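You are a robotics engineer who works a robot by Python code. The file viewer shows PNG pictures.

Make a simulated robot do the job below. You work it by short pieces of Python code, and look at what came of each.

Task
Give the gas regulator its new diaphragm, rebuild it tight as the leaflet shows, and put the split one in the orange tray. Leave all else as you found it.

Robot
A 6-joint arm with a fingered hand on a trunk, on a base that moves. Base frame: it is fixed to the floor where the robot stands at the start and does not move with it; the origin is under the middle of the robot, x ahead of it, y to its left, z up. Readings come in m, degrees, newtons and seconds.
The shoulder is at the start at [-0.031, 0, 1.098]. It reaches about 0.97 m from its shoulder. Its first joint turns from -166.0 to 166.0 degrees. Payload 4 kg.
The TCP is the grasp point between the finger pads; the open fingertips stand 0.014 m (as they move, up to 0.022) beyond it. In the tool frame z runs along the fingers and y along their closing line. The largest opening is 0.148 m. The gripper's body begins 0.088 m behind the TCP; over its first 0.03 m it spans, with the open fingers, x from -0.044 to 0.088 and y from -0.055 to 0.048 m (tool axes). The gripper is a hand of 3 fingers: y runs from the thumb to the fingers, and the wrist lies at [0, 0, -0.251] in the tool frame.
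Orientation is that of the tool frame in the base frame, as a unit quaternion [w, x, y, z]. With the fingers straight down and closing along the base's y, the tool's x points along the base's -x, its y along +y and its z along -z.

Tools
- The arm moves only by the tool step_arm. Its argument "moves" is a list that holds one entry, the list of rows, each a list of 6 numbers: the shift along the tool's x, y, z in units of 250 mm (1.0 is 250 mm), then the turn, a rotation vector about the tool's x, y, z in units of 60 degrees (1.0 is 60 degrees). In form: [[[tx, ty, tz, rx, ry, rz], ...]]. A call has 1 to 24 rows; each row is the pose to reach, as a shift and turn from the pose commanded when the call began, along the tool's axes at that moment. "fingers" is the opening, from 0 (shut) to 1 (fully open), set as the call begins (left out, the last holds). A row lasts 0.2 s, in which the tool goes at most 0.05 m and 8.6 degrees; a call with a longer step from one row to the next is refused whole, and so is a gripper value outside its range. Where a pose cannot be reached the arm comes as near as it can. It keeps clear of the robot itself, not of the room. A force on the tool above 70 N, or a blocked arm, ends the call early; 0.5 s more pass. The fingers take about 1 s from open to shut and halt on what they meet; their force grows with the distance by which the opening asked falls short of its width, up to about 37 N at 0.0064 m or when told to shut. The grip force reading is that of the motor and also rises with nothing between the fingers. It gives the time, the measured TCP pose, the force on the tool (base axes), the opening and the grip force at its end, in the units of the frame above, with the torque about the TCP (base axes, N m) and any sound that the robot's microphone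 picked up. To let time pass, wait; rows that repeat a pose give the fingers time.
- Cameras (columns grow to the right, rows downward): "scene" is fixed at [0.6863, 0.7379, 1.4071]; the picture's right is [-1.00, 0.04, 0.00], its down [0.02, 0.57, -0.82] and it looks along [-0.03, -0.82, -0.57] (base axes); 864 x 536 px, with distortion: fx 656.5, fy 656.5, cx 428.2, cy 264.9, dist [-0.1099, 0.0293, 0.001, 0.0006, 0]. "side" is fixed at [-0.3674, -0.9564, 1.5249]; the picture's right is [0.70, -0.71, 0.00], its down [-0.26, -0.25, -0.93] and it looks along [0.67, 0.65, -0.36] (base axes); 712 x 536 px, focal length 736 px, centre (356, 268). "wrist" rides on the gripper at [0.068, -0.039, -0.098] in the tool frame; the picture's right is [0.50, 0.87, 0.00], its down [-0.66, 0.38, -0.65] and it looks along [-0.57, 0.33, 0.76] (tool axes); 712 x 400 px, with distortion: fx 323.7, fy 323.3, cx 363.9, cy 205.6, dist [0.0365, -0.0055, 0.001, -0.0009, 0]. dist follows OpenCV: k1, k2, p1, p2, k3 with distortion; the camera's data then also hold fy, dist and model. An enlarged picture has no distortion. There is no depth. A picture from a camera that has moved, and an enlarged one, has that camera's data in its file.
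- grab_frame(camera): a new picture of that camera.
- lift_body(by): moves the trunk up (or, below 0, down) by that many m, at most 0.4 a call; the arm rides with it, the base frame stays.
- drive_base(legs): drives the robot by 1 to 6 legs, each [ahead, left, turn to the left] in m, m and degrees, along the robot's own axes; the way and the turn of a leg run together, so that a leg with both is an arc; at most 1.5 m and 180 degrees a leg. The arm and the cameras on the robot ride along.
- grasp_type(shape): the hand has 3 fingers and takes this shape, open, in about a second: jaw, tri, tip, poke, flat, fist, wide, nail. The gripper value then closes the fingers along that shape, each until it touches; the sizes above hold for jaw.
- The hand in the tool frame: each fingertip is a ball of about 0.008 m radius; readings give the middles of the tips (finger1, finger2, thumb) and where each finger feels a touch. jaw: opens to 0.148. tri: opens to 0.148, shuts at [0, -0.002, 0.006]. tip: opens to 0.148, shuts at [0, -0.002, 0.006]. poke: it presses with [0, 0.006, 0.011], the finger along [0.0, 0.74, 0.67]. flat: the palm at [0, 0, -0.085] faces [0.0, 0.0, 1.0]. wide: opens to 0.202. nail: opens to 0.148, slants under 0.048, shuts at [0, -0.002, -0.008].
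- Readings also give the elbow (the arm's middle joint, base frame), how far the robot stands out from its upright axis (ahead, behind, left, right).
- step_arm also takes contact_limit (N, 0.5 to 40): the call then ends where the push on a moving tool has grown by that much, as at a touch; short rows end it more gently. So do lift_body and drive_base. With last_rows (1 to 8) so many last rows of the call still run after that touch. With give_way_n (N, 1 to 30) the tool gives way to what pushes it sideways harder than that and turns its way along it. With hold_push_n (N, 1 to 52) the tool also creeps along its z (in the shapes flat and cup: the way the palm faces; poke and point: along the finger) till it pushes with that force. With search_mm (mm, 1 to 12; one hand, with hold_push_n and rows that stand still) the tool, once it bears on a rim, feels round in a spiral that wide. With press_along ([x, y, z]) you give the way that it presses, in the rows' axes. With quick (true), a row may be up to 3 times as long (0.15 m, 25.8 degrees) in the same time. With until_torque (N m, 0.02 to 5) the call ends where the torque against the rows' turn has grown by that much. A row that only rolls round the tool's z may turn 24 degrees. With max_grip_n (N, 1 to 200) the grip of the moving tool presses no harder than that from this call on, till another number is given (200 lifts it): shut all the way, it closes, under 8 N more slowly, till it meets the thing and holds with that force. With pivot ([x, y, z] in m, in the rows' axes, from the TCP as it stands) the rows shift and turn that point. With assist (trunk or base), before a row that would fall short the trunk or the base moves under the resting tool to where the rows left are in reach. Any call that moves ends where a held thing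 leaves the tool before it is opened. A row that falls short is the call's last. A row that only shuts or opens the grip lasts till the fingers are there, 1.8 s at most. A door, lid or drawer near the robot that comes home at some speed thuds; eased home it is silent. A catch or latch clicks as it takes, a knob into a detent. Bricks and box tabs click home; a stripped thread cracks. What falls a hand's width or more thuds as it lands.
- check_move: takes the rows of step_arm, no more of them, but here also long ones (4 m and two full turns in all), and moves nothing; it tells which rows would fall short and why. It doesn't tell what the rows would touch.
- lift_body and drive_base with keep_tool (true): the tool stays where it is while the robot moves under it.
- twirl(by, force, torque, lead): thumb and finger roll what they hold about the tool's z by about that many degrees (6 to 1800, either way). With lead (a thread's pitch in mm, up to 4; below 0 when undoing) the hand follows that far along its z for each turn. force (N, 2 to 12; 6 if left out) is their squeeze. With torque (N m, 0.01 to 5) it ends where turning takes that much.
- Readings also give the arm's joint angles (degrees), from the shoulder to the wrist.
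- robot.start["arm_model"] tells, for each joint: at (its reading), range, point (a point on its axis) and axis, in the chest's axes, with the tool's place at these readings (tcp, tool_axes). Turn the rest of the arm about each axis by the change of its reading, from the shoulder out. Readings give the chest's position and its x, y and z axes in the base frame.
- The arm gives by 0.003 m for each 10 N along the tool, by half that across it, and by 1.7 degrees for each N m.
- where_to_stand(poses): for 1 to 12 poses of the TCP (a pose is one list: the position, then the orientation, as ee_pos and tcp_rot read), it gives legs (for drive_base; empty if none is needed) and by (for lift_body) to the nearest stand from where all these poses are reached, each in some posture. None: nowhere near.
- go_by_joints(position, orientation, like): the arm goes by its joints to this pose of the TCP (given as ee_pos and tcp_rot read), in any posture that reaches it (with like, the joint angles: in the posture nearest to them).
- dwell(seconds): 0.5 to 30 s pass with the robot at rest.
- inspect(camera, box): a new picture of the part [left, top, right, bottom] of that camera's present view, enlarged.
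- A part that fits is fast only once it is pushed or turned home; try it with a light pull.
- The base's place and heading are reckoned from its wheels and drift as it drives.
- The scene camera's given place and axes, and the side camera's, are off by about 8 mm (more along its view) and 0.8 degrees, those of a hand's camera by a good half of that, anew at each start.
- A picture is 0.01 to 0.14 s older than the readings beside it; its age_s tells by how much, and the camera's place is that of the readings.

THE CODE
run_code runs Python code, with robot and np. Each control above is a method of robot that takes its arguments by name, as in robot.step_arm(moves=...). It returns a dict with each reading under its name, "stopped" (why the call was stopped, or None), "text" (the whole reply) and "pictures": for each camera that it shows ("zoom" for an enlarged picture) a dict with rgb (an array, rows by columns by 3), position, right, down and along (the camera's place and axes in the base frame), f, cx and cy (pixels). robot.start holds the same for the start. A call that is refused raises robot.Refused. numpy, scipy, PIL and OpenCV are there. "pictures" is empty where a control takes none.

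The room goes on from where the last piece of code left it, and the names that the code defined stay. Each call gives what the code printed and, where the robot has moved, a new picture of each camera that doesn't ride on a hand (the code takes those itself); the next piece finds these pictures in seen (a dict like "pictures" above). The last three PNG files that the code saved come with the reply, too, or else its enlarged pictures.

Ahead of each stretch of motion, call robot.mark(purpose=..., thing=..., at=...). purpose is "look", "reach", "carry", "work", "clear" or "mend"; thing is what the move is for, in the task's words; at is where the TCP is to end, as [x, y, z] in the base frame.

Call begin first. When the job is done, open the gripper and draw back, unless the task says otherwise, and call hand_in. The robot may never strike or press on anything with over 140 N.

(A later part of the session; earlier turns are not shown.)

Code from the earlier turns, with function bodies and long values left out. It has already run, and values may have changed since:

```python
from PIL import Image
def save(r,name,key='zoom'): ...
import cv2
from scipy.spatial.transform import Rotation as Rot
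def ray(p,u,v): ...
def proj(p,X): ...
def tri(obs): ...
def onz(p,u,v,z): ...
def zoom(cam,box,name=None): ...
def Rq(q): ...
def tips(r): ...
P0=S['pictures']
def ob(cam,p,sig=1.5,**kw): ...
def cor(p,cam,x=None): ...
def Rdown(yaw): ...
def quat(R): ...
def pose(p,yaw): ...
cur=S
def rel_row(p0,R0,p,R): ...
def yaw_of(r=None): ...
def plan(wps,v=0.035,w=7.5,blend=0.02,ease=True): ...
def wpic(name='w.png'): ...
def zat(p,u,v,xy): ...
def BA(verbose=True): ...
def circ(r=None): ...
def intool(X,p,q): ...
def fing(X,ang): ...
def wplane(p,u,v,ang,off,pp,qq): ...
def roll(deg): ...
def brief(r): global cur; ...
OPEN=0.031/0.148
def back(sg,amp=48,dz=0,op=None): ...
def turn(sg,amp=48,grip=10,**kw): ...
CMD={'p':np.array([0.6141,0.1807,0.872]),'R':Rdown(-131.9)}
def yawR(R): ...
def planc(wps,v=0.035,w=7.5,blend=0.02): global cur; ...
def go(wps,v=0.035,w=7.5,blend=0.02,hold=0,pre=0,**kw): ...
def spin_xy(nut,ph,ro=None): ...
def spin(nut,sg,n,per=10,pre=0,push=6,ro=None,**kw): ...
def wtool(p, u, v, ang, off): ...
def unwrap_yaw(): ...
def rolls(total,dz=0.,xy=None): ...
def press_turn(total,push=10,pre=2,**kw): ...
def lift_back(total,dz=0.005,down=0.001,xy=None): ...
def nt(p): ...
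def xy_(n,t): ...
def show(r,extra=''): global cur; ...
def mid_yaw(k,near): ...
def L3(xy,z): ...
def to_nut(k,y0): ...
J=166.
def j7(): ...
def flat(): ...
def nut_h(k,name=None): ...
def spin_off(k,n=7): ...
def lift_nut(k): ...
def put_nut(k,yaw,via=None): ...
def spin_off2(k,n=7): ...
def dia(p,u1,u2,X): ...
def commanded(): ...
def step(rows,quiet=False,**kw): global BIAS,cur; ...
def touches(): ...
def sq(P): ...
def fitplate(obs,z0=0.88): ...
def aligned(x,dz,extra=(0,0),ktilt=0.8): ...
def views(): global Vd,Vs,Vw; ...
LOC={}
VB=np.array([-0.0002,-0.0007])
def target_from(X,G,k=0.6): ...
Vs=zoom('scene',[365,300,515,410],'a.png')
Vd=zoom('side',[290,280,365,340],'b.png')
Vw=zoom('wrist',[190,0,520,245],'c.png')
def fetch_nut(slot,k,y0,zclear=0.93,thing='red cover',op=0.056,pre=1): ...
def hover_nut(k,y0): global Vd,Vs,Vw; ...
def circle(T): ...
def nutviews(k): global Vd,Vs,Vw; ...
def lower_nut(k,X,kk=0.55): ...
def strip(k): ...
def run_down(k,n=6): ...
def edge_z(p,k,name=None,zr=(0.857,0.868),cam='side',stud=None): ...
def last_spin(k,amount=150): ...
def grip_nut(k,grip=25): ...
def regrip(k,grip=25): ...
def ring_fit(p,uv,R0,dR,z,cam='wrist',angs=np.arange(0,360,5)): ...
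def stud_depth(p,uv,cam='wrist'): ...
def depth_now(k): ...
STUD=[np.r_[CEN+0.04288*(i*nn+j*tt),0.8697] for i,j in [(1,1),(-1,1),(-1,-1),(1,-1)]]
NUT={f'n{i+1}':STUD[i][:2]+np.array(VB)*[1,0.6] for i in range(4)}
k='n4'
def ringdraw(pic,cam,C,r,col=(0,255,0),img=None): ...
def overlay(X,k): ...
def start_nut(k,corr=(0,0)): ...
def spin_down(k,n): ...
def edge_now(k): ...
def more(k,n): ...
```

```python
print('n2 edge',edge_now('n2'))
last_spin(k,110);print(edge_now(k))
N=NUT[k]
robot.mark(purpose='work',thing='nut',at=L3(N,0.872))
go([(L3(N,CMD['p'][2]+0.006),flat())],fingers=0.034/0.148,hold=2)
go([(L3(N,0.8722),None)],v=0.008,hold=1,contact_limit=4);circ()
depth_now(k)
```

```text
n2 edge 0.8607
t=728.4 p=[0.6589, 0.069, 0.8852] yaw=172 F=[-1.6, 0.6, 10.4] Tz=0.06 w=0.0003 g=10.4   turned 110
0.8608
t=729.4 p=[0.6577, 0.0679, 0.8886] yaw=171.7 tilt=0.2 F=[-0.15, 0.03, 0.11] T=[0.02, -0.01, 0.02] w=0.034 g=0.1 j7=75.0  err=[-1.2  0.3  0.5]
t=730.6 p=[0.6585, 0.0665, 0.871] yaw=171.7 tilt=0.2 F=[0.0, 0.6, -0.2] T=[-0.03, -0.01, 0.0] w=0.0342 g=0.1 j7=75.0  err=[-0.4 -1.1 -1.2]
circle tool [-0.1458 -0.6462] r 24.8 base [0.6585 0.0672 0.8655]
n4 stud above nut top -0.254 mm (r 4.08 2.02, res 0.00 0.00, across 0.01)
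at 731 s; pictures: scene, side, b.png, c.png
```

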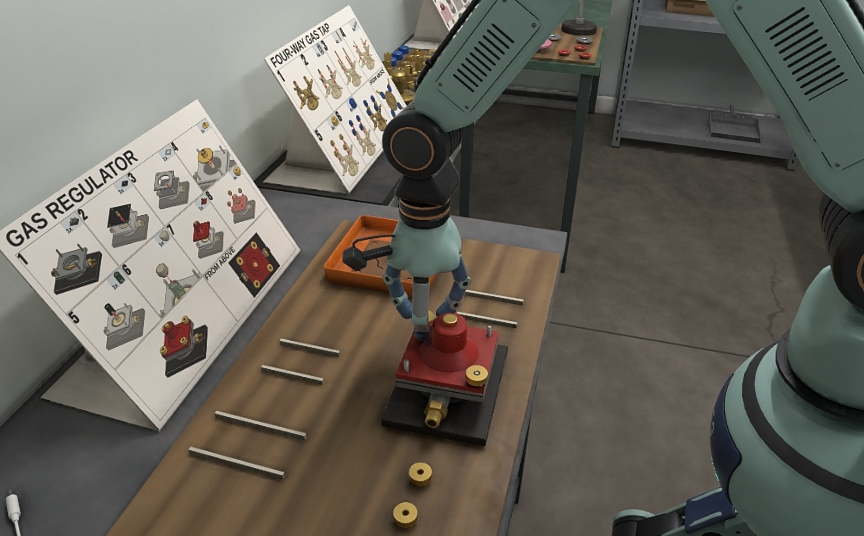

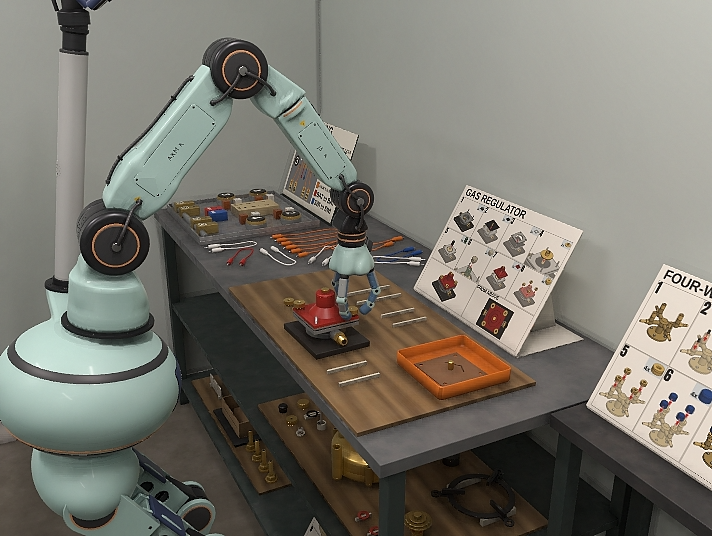

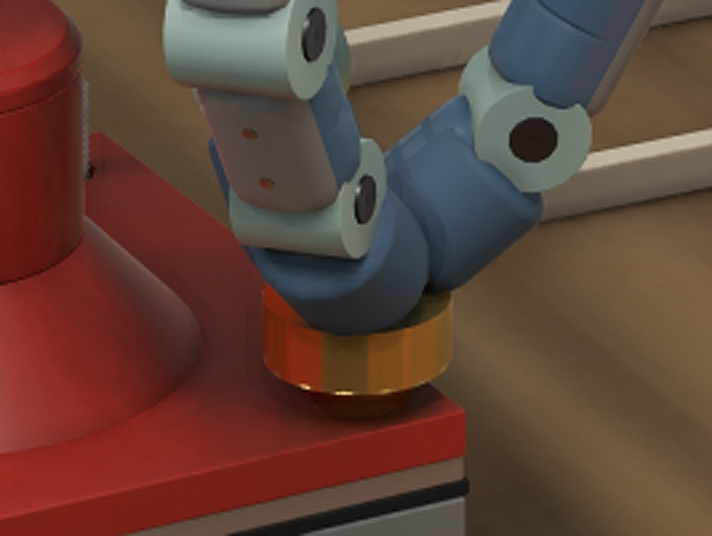

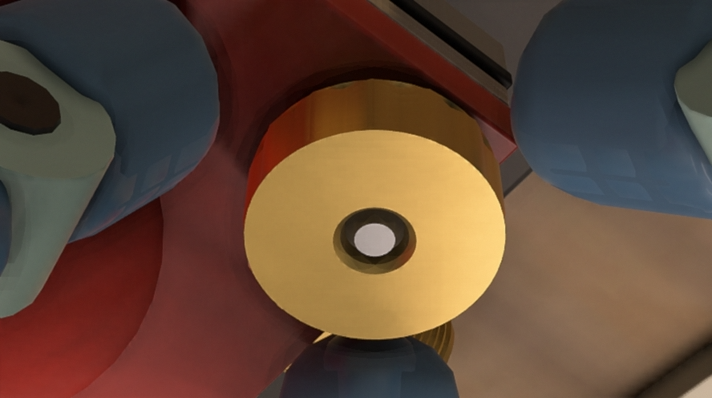

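```python
print(onz(cor(zoom('wrist',[290,125,430,225]),'wrist'),375,240,0.8697))
t=CMD['R'].T@np.array([0.0002,0.0005,0.0005])/0.25
r=step([list(t)+[0,0,0]]*2,fingers=0,max_grip_n=25);circ();print(r.get('touch'))
if not r['stopped'] and np.linalg.norm(r.get('mean force',r['wrist_force']))<5:
    r=step([roll(-2*i) for i in range(1,24)],until_torque=0.17);circ();print(r['fingertips']);depth_now(k)
```

```text
[0.6588 0.0667 0.8697]
t=732.1 p=[0.6587, 0.0667, 0.8705] yaw=171.7 tilt=0.3 F=[0.8, 0.7, 1.3] T=[0.03, -0.01, 0.03] w=0.022 g=17.4 j7=75.0  err=[-0.3 -1.2 -2. ]
circle tool [0.2818 0.825 ] r 18.2 base [0.6589 0.0659 0.8654]
[[0.0115, 0.0075, 0.005], [-0.0116, 0.0074, 0.005], [0.0001, -0.0122, 0.0049]]
t=738.5 p=[0.6592, 0.0684, 0.8712] yaw=139.7 tilt=0.1 F=[-1.5, 0.2, -0.3] T=[-0.02, -0.02, 0.19] w=0.0217 g=25.0 j7=107.4 stopped in row 17: the torque grew by the amount asked; the commanded pose is now the measured one err=[ 0.2  0.7 -0.9]
circle tool [0.9369 1.2238] r 17.9 base [0.6591 0.0669 0.8662]
[[0.0169, 0.0094, 0.0048], [-0.0155, 0.0084, 0.0054], [0.0003, -0.0167, 0.0049]]
n4 stud above nut top -0.054 mm (r 4.11 2.03, res 0.01 0.01, across -0.00)
at 738 s; pictures: scene, side, c.png
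```

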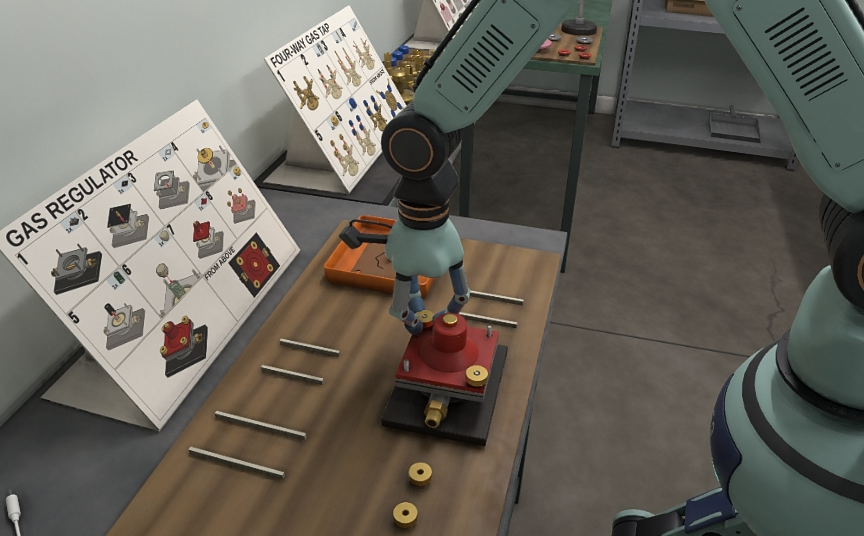

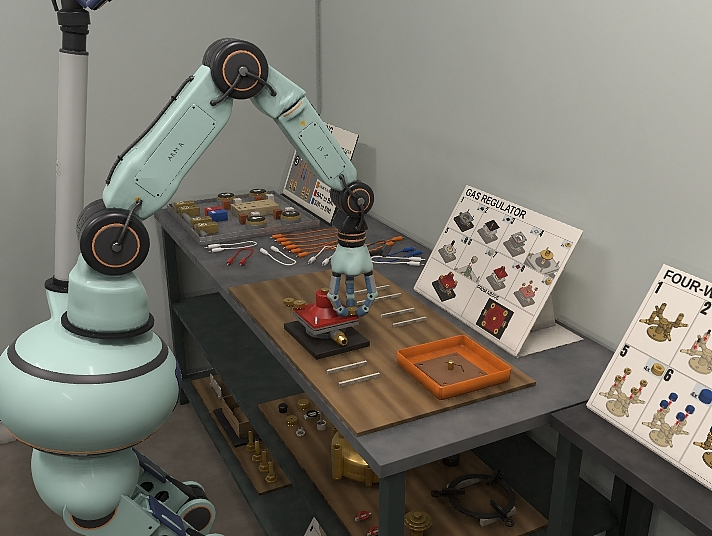

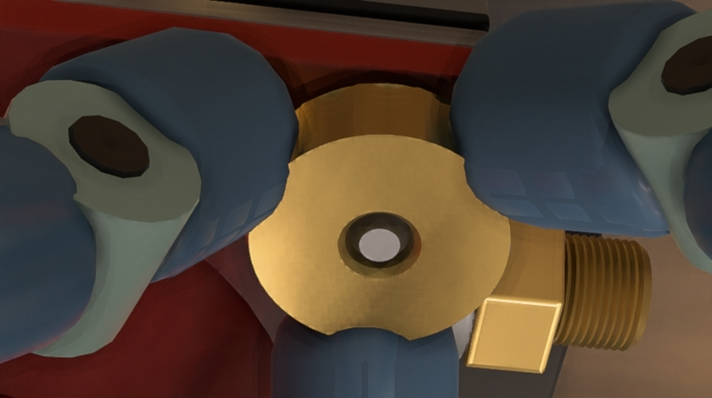

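```python
def depth_scene(k,name=None):
    G=STUD[int(k[1])-1];u,v=proj(cor(P0['scene'],'scene'),G)[0]
    p=zoom('scene',[u-24,v-15,u+24,v+15],name);uv=proj(cor(p,'scene'),G)[0]
    try: print(k,'scene',stud_depth(p,uv,'scene'))
    except Exception as e: print(k,'fail',e)
for i in range(2):
    depth_scene('n2','a.png');depth_scene('n4','b.png');depth_now('n4')
print(edge_now('n4'))
```

```text
n2 scene stud above nut top 0.011 mm (r 4.07 2.00, res 0.03 0.02, across 0.00)
n4 scene stud above nut top -0.063 mm (r 4.07 1.99, res 0.03 0.01, across 0.01)
n4 stud above nut top -0.055 mm (r 4.11 2.03, res 0.01 0.01, across 0.00)
n2 scene stud above nut top 0.009 mm (r 4.07 2.00, res 0.01 0.01, across -0.00)
n4 scene stud above nut top -0.059 mm (r 4.07 1.99, res 0.03 0.01, across 0.01)
n4 stud above nut top -0.059 mm (r 4.11 2.03, res 0.01 0.01, across 0.00)
0.8607
at 738 s; pictures: a.png, c.png, b.png
```

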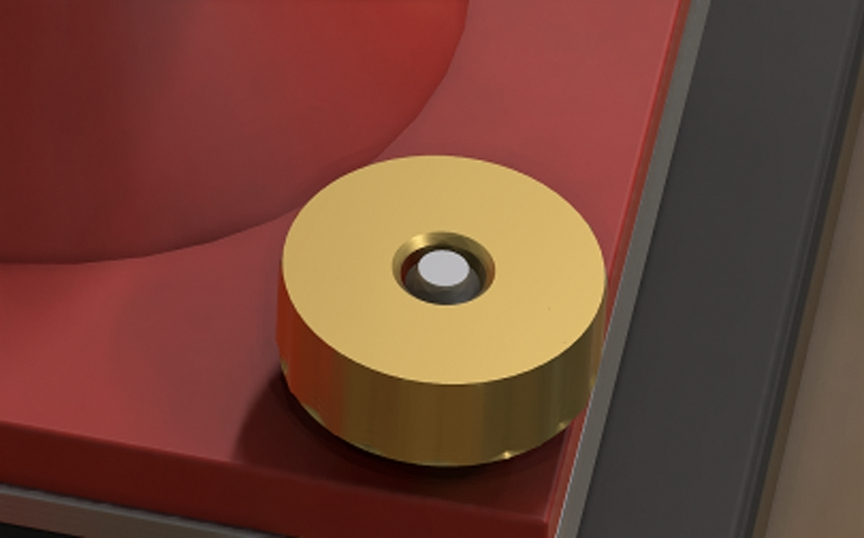

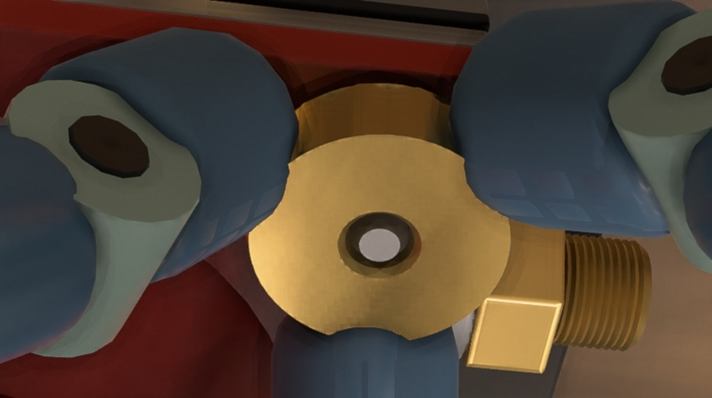

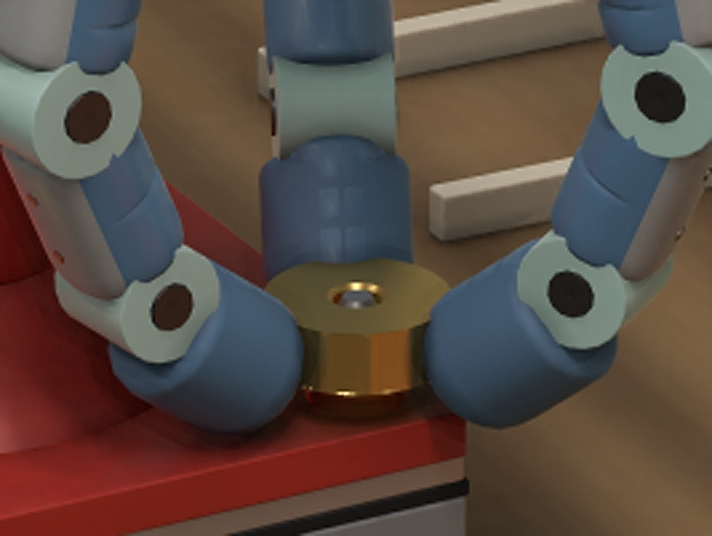

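```python
CMD['R']=Rq(cur['tcp_rot'])
r=step([roll(-1.5*i) for i in range(1,11)],until_torque=0.075);circ();print(r['fingertips']);depth_now(k);depth_scene(k,'a.png')
```

```text
t=741.3 p=[0.6596, 0.0686, 0.871] yaw=131.1 tilt=0.3 F=[1.1, 0.7, 0.9] T=[-0.01, 0.01, 0.21] w=0.0218 g=24.7 j7=116.5 stopped in row 7: the torque grew by the amount asked; the commanded pose is now the measured one err=[ 0.6  0.8 -0.9]
circle tool [0.8909 1.1949] r 17.9 base [0.6593 0.0671 0.866 ]
[[0.0167, 0.0096, 0.0048], [-0.0155, 0.0084, 0.0054], [0.0003, -0.0167, 0.0049]]
n4 stud above nut top -0.031 mm (r 4.08 2.02, res 0.01 0.01, across -0.00)
n4 scene stud above nut top -0.033 mm (r 4.06 1.99, res 0.04 0.01, across 0.00)
at 741 s; pictures: scene, side, c.png, a.png
```

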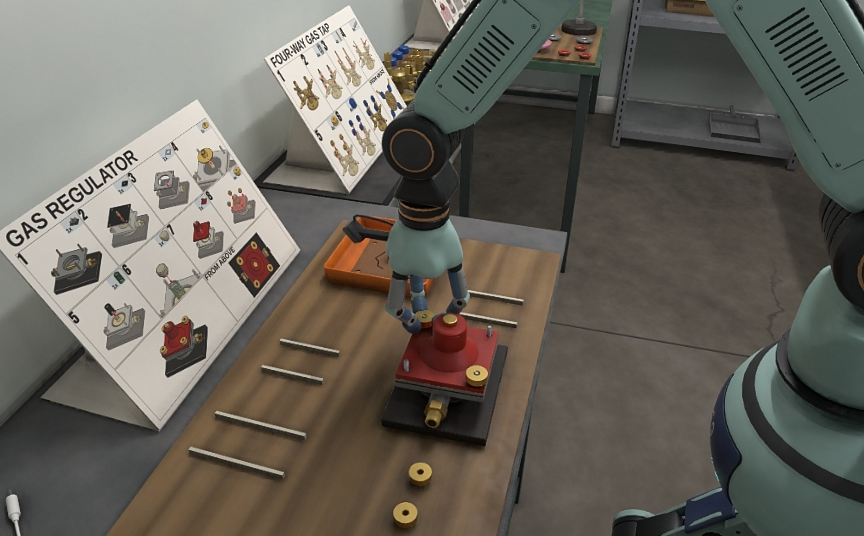

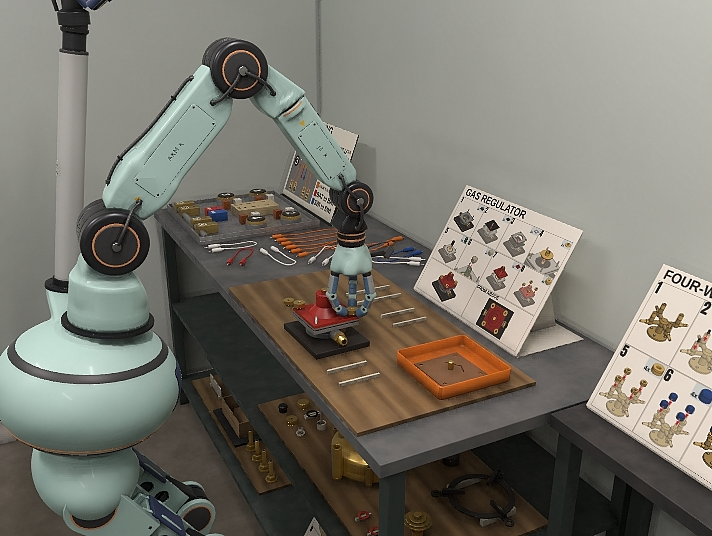

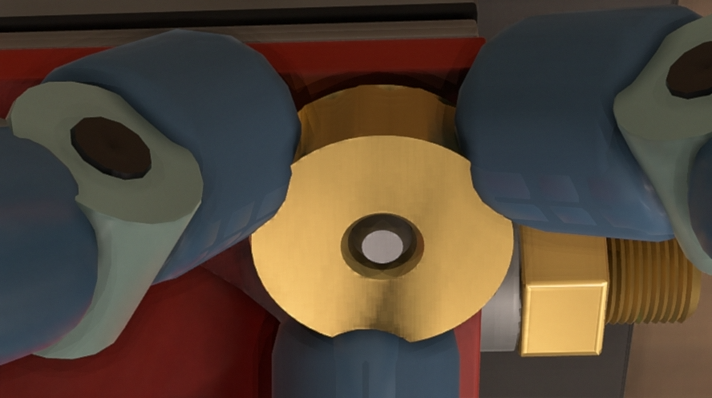

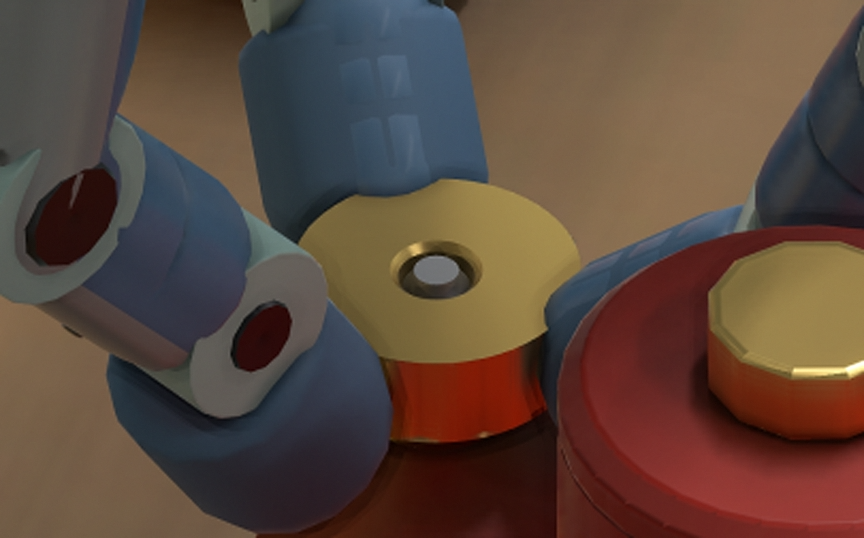

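```python
CMD['R']=Rq(cur['tcp_rot'])
r=step([roll(-1.5*i) for i in range(1,5)],until_torque=0.08);depth_now(k)
print(mid_yaw('n1',-126),mid_yaw('n3',-66))
```

```text
t=742.8 p=[0.6617, 0.0689, 0.8718] yaw=125.0 tilt=0.5 F=[2.1, -1.2, -0.2] T=[-0.02, -0.03, 0.22] w=0.0218 g=25.0 j7=123.0  err=[2.3 1.1 0.1]
n4 stud above nut top -0.031 mm (r 4.08 2.01, res 0.01 0.01, across 0.00)
-122.25047934014762 -61.72729159173924
at 743 s; pictures: scene, side, c.png
```

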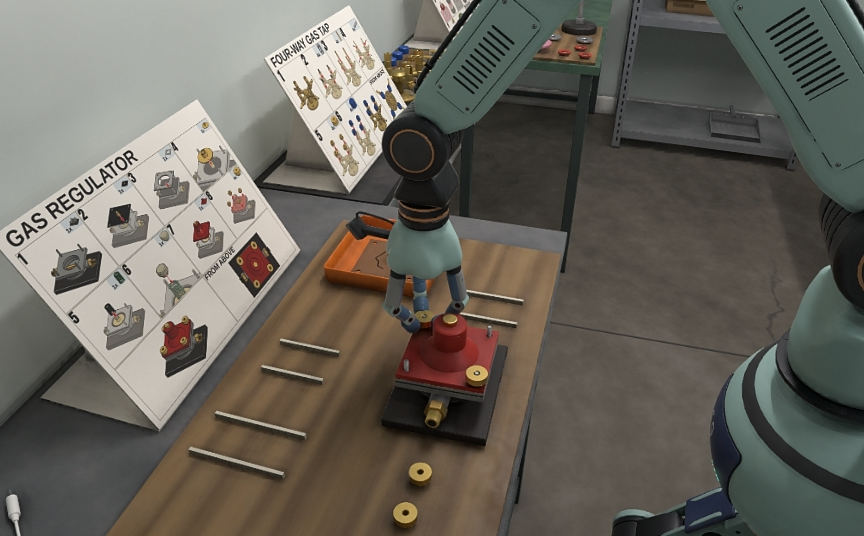

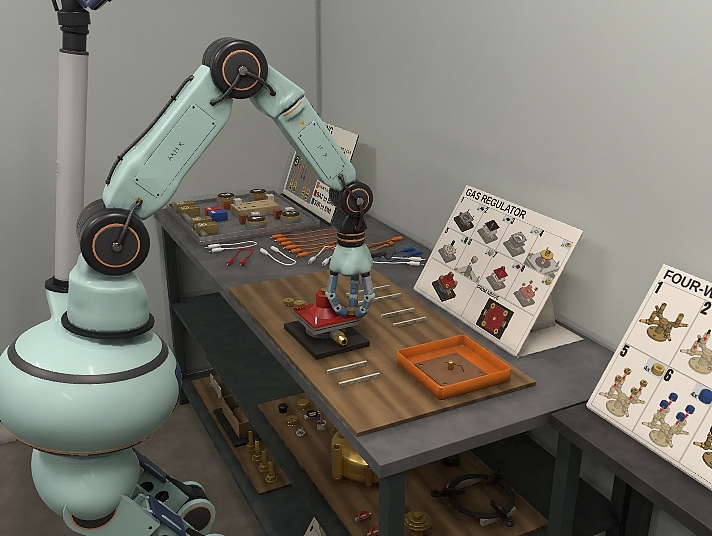

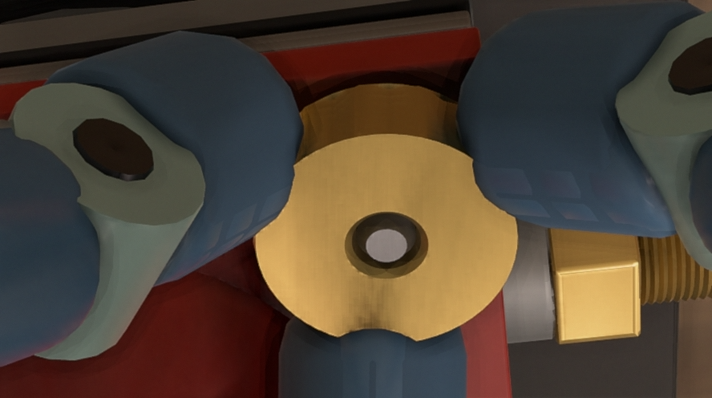

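```python
Zs52=zoom('scene',[365,300,515,410],'a.png')
Zd52=zoom('side',[280,278,368,344],'b.png')
depth_scene('n4','c.png')
```

```text
n4 scene stud above nut top -0.015 mm (r 4.06 1.99, res 0.04 0.02, across -0.02)
at 743 s; pictures: a.png, b.png, c.png
```

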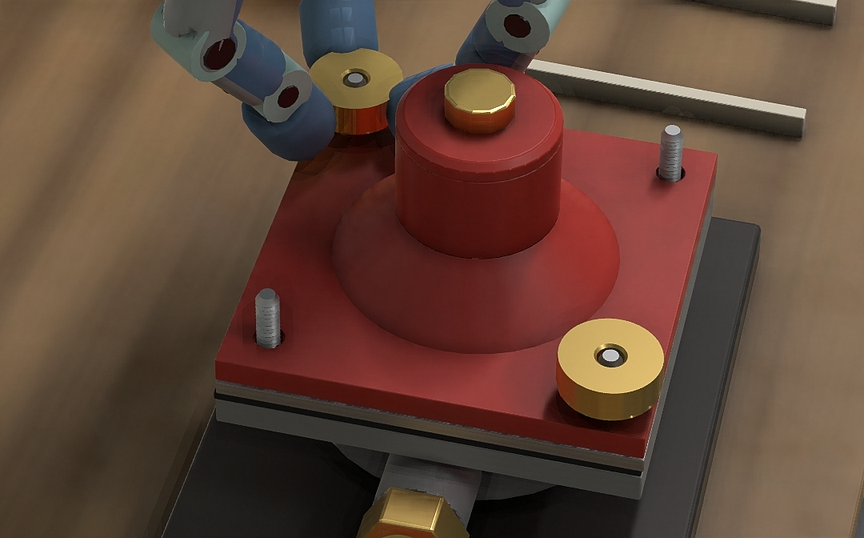

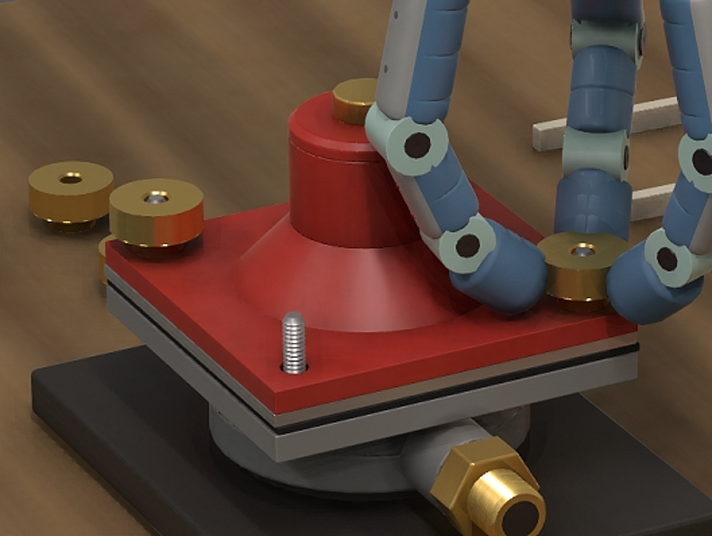

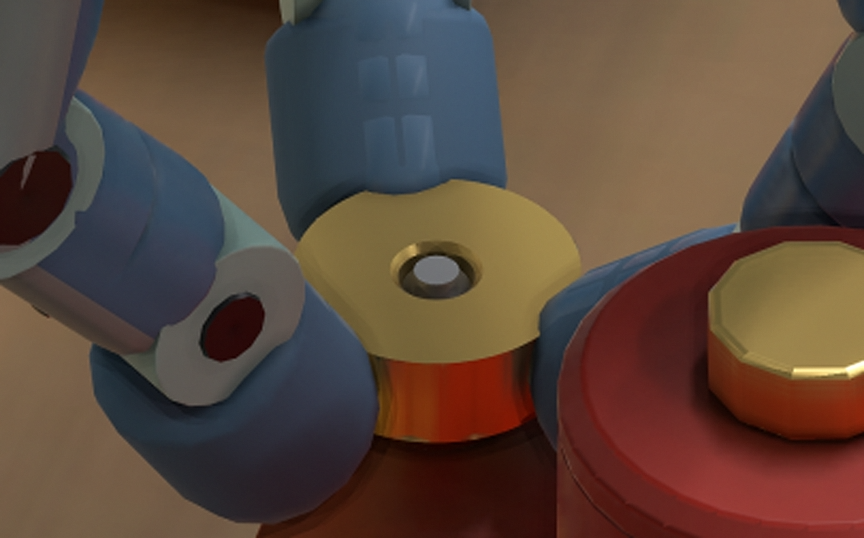

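```python
def leave_and_fetch(k0,slot,ypick):
    p=CMD['p'].copy();T=LOC[slot][:2]+VB;y=yawR(CMD['R']);N=NUT[k0]
    robot.mark(purpose='clear',thing='nut',at=L3(N,0.93))
    go([(L3(N,0.885),y+5),(L3(N,0.928),y+22)],pre=1,v=0.016,blend=0.005,fingers=OPEN)
    robot.mark(purpose='reach',thing='nut',at=L3(T,0.8068))
    y=yawR(CMD['R']);dy=(ypick-y)%360
    go([(L3(N+0.1*(T-N),0.934),y+0.1*dy),(L3(T,0.915),y+0.7*dy),(L3(T,0.828),y+dy)],v=0.035,w=8,blend=0.02,fingers=0.034/0.148);circ()
    return zoom('wrist',[270,100,450,230],'c.png')
k='n1';yp=mid_yaw(k,-122)+24
Wp=leave_and_fetch('n4',k,yp)
```

```text
t=745.1 p=[0.657, 0.0667, 0.9278] yaw=146.5 tilt=0.2 F=[0.4, 0.1, -0.1] T=[0.01, 0.01, 0.03] w=0.0319 g=0.2 j7=100.5  err=[-1.9 -0.9 -0.2]
t=748.6 p=[0.6896, 0.3141, 0.8265] yaw=-98.8 tilt=0.4 F=[0.4, 0.4, -0.3] T=[0.02, 0.02, 0.04] w=0.0334 g=0.0 j7=23.2  err=[ 0.4 -0.6 -1.5]
circle tool [0.9915 0.3907] r 25.2 base [0.6901 0.3151 0.821 ]
at 749 s; pictures: scene, side, c.png
```

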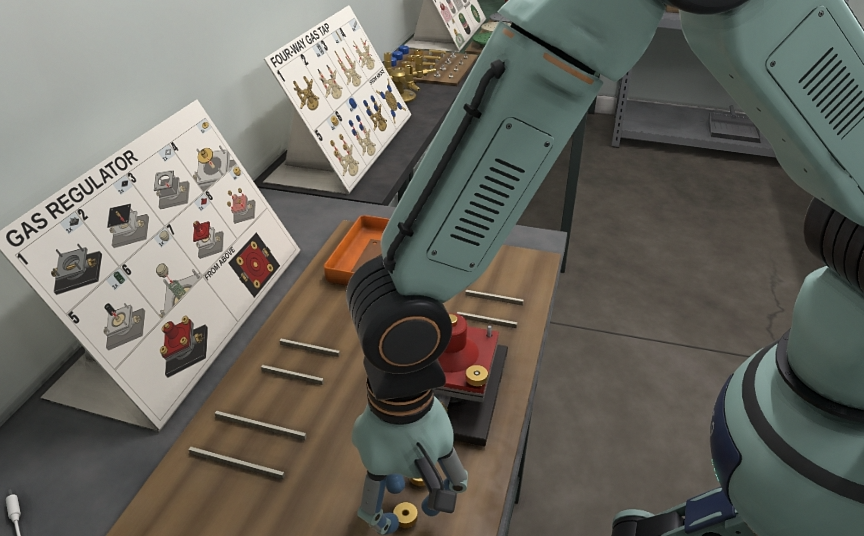

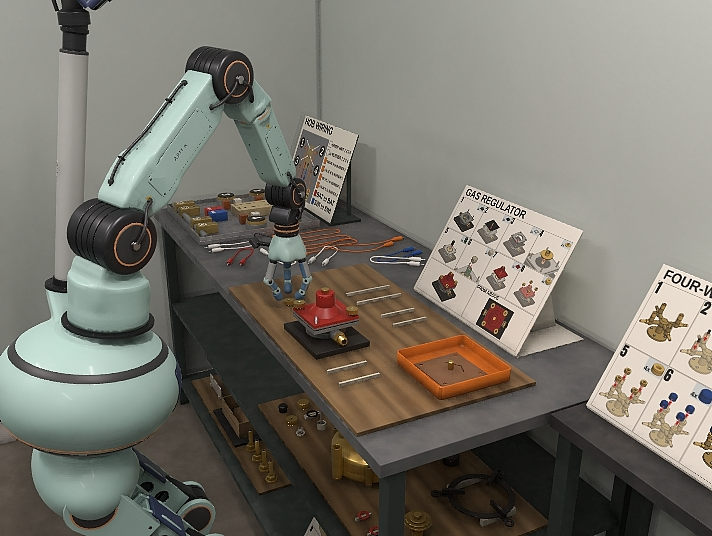

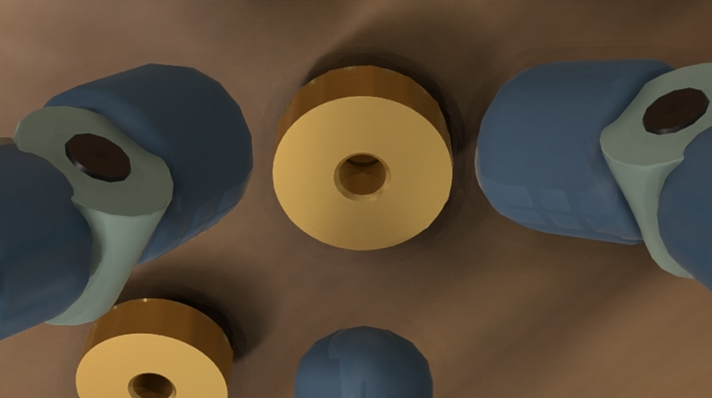

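```python
print(onz(cor(Wp,'wrist'),362,177,0.8054))
def pick_and_hover(slot,k,y0,corr=(0,0)):
    T=LOC[slot][:2]+VB+corr
    go([(L3(T,0.8068),flat())],v=0.008,hold=1,contact_limit=3)
    r=step([[0]*6,[0]*6],fingers=0,max_grip_n=10);circ();print(r.get('touch'))
    if r['stopped'] or not 0.02<r['width']<0.028: return
    p=CMD['p'].copy();y=yawR(CMD['R']);dy=(y0-y+90)%360-90
    N=NUT[k].copy();N-=(Rdown(y0)@np.r_[circle(np.array(cur['fingertips'])),0])[:2]*0.7
    robot.mark(purpose='carry',thing='nut',at=L3(N,0.877))
    zt=0.91 if k in('n1','n2') else 0.94
    go([(L3(p,0.828),y),(L3(p[:2]+0.1*(N-p[:2]),zt),y+0.35*dy),(L3(N,zt),y+dy),(L3(N,0.8915),y+dy)],v=0.028,w=8,blend=0.01,hold=1);circ()
    nutviews(k)
y0=yp+120
pick_and_hover('n1','n1',y0,(0,0.0003))
```

```text
[0.6903 0.3149 0.8054]
t=749.9 p=[0.6903, 0.315, 0.8074] yaw=-98.5 tilt=0.2 F=[-0.3, 0.1, 0.6] T=[0.0, 0.0, 0.02] w=0.0334 g=0.1 j7=24.2  err=[1.1 0.  0.6]
t=751.1 p=[0.6902, 0.315, 0.8073] yaw=-98.5 tilt=0.2 F=[-0.24, -0.07, 0.15] T=[-0.02, 0.03, 0.0] w=0.0229 g=7.0 j7=24.2  err=[0.8 0.  0.4]
circle tool [ 0.3986 -1.2773] r 18.4 base [0.689  0.3156 0.801 ]
[[0.0113, 0.0063, 0.0058], [-0.0114, 0.0052, 0.0063], [0.0003, -0.0139, 0.0055]]
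t=755.1 p=[0.6829, 0.149, 0.89] yaw=21.7 tilt=0.1 F=[-0.4, -0.4, -0.5] T=[-0.01, -0.01, 0.01] w=0.0236 g=10.0 j7=-121.8  err=[-1.  -1.6 -1.5]
circle tool [0.6    0.2698] r 18.2 base [0.6822 0.149  0.8851]
at 755 s; pictures: scene, side, a.png, b.png, c.png
```

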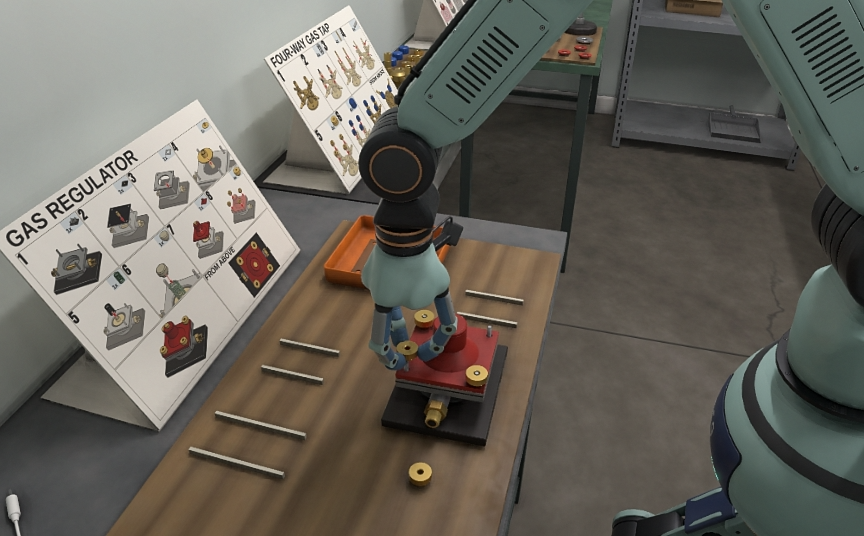

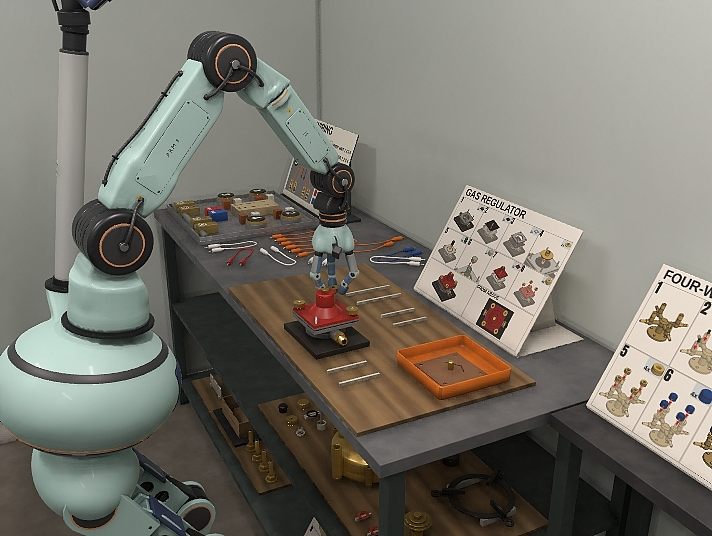

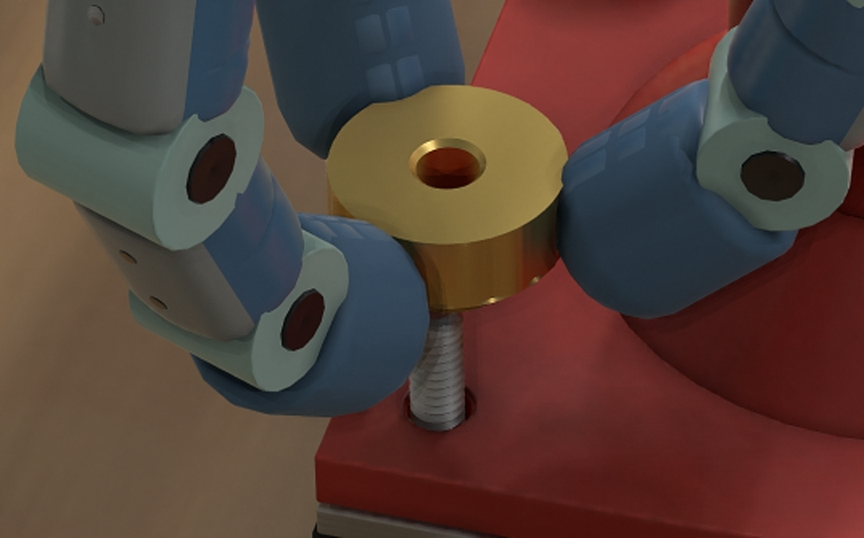

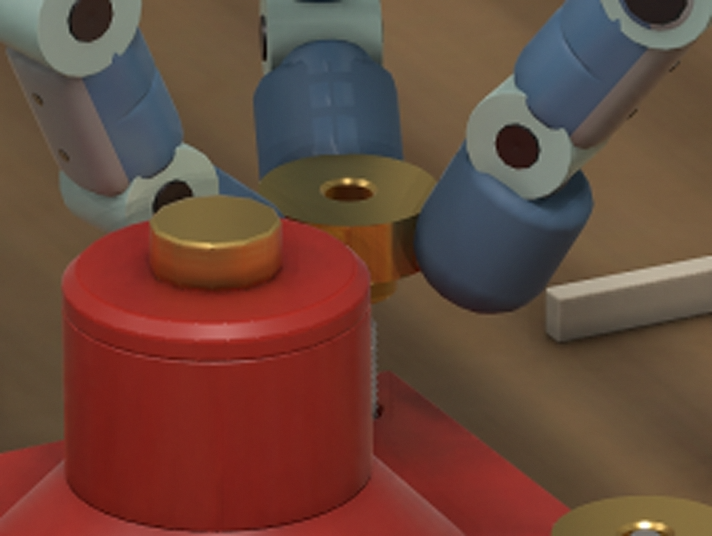

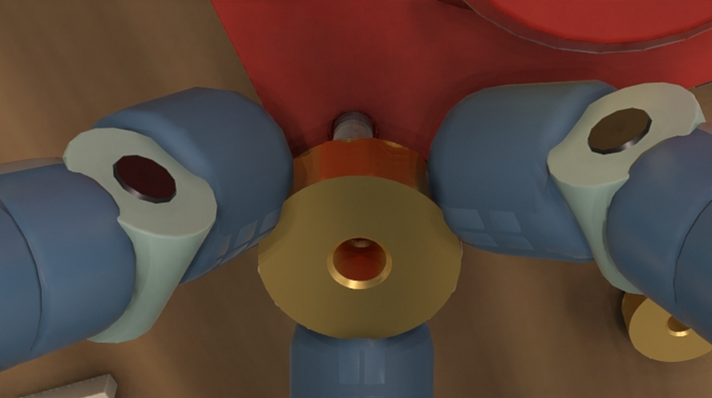

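```python
X,e=tri([(cor(Vs,'scene'),447.5,163.5),(cor(Vd,'side'),348.5,189)]);print(X,e,STUD[0])
print(onz(cor(Vw,'wrist'),359.5,264,X[2]),onz(cor(Vw,'wrist'),352.5,131,0.8545),onz(cor(Vs,'scene'),438.5,408,0.8545))
if max(e)<0.0006 and np.linalg.norm(X[:2]-STUD[0][:2])<0.004:
    r=lower_nut(k,X)
```

```text
[0.6823 0.1495 0.8897] [0.0001, 0.0001] [0.6842 0.1501 0.8697]
[0.6823 0.1494 0.8897] [0.6842 0.1499 0.8545] [0.684  0.1497 0.8545]
offset [-1.8308 -0.5553 20.0367]
t=757.4 p=[0.6848, 0.1503, 0.8762] yaw=21.6 tilt=0.1 F=[-2.6, 0.1, -1.2] T=[-0.02, 0.03, 0.01] w=0.0227 g=9.9 j7=-121.4 stopped in row 9: the force on the tool changed by as much as was asked; the commanded pose now lies on the ro err=[ 0.1  0.2 -0. ]
circle tool [1.45   0.2552] r 18.2 base [0.6834 0.15   0.8707]
at 757 s; pictures: scene, side, a.png, b.png, c.png
```

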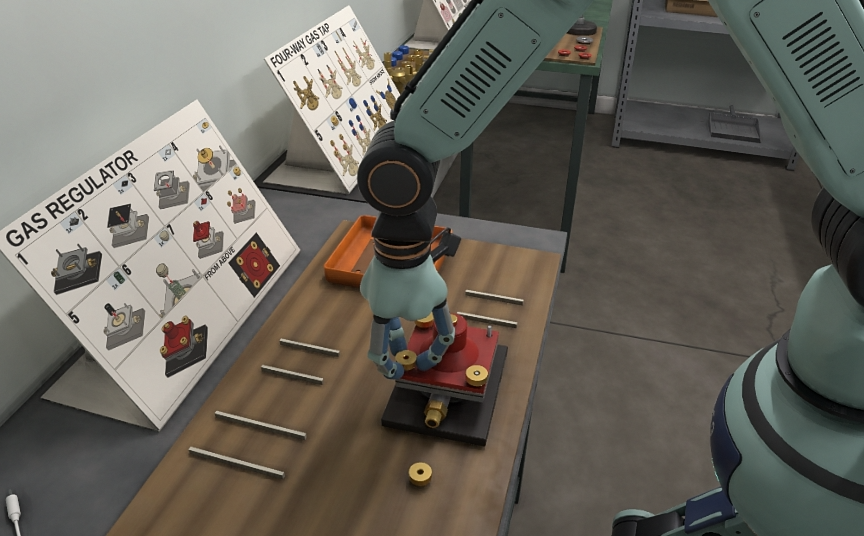

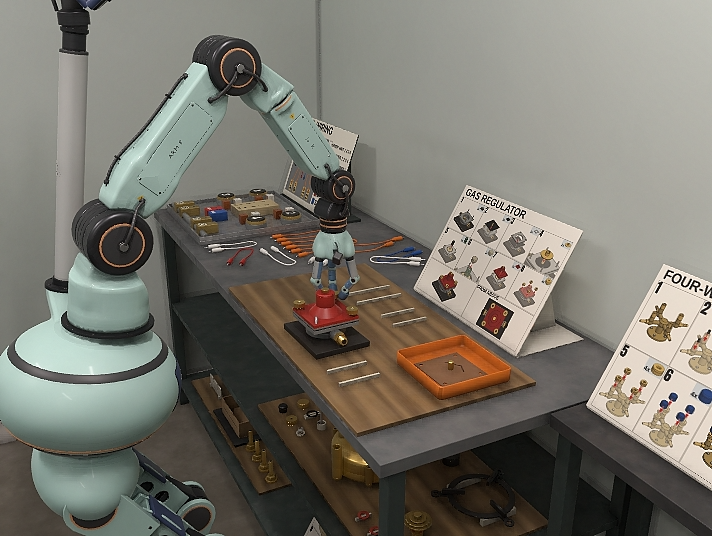

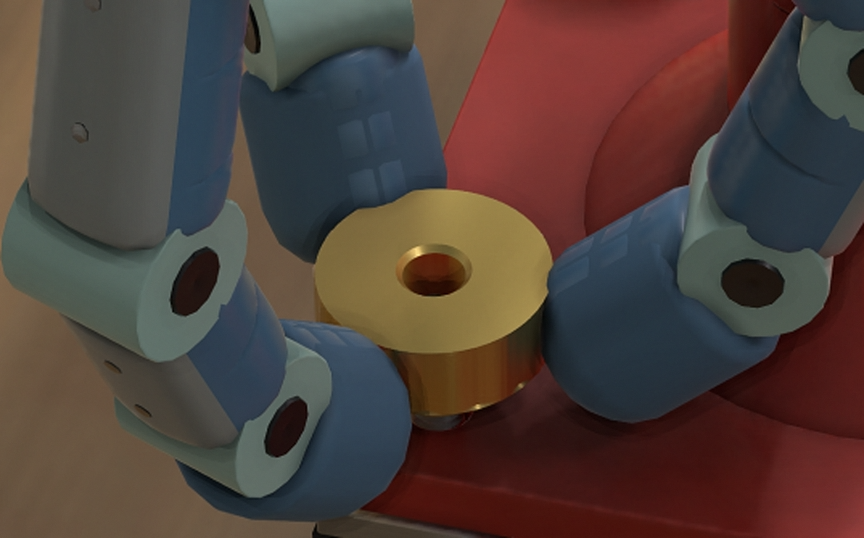

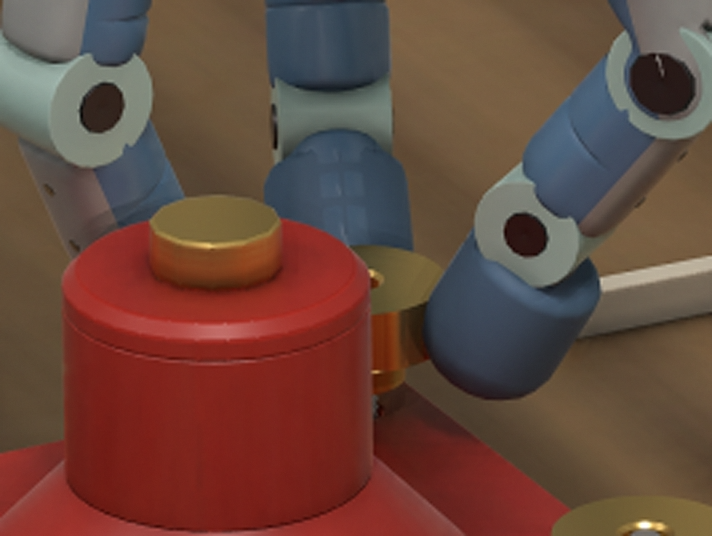

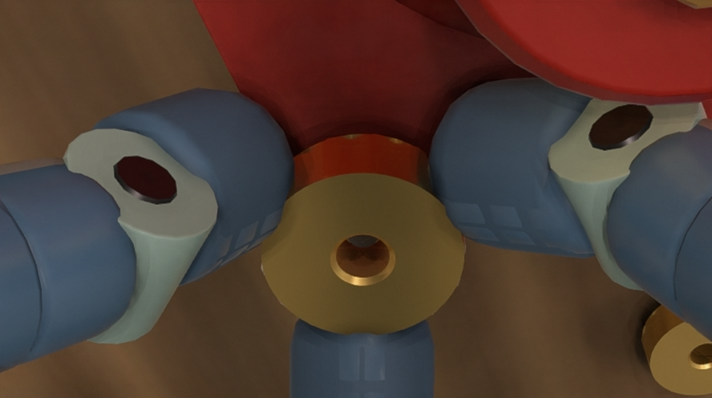

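```python
def edge_scene(k,name='b.png'):
    u,v=proj(cor(P0['scene'],'scene'),L3(NUT[k],0.866))[0]
    p=zoom('scene',[u-30,v-20,u+30,v+18],name);return edge_z(p,k,cam='scene',zr=(0.858,0.8675)),p
print('n2',edge_scene('n2')[0],'n4',edge_scene('n4')[0])
r=start_nut(k,(-0.0005,-0.0002))
ims=[]
def rec(k):
    z,p=edge_scene(k);ims.append(cv2.resize(np.asarray(p['rgb'])[100:,250:620].astype(np.uint8),None,fx=0.5,fy=0.5,interpolation=cv2.INTER_AREA));return z
print(rec(k))
if not r['stopped']:
    N=NUT[k]
    go([(L3(N,0.8935),flat())],pre=1,v=0.01,fingers=OPEN,quiet=True)
    step([[0]*6],fingers=0,max_grip_n=10,quiet=True)
    for i in range(5):
        if i: 
            r=lift_back(j7()+J,xy=N,down=0.0012)
            if r['stopped']: print(brief(r));break
        r=press_turn(-(J-j7()));print(brief(r),rec(k))
        if r['stopped']: break
Image.fromarray(np.hstack(ims)).save('c.png')
```

```text
n2 0.8609 n4 0.8608
t=758.7 p=[0.6852, 0.1496, 0.8749] yaw=-26 F=[-0.2, -0.7, 2.4] Tz=0.02 w=0.0229 g=9.6  
0.8658
t=765.1 p=[0.6861, 0.1494, 0.8903] yaw=94 F=[2.1, -4.6, 8.7] Tz=0.05 w=0.0001 g=9.8   0.8652
t=772.1 p=[0.6853, 0.148, 0.8896] yaw=94 F=[2.0, -1.6, 9.7] Tz=0.03 w=0.0001 g=10.2   0.8643
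t=779.5 p=[0.6865, 0.1485, 0.8884] yaw=94 F=[3.1, -3.3, 8.8] Tz=0.05 w=0.0001 g=10.4   0.8634
t=786.8 p=[0.6855, 0.1512, 0.8865] yaw=94 F=[2.1, 0.2, 9.4] Tz=0.04 w=0.0001 g=10.1   0.8627
t=794.0 p=[0.6832, 0.1489, 0.8868] yaw=94 F=[2.8, -2.8, 9.5] Tz=-0.01 w=0.0001 g=10.0   0.8617
at 794 s; pictures: scene, side, b.png, c.png
```

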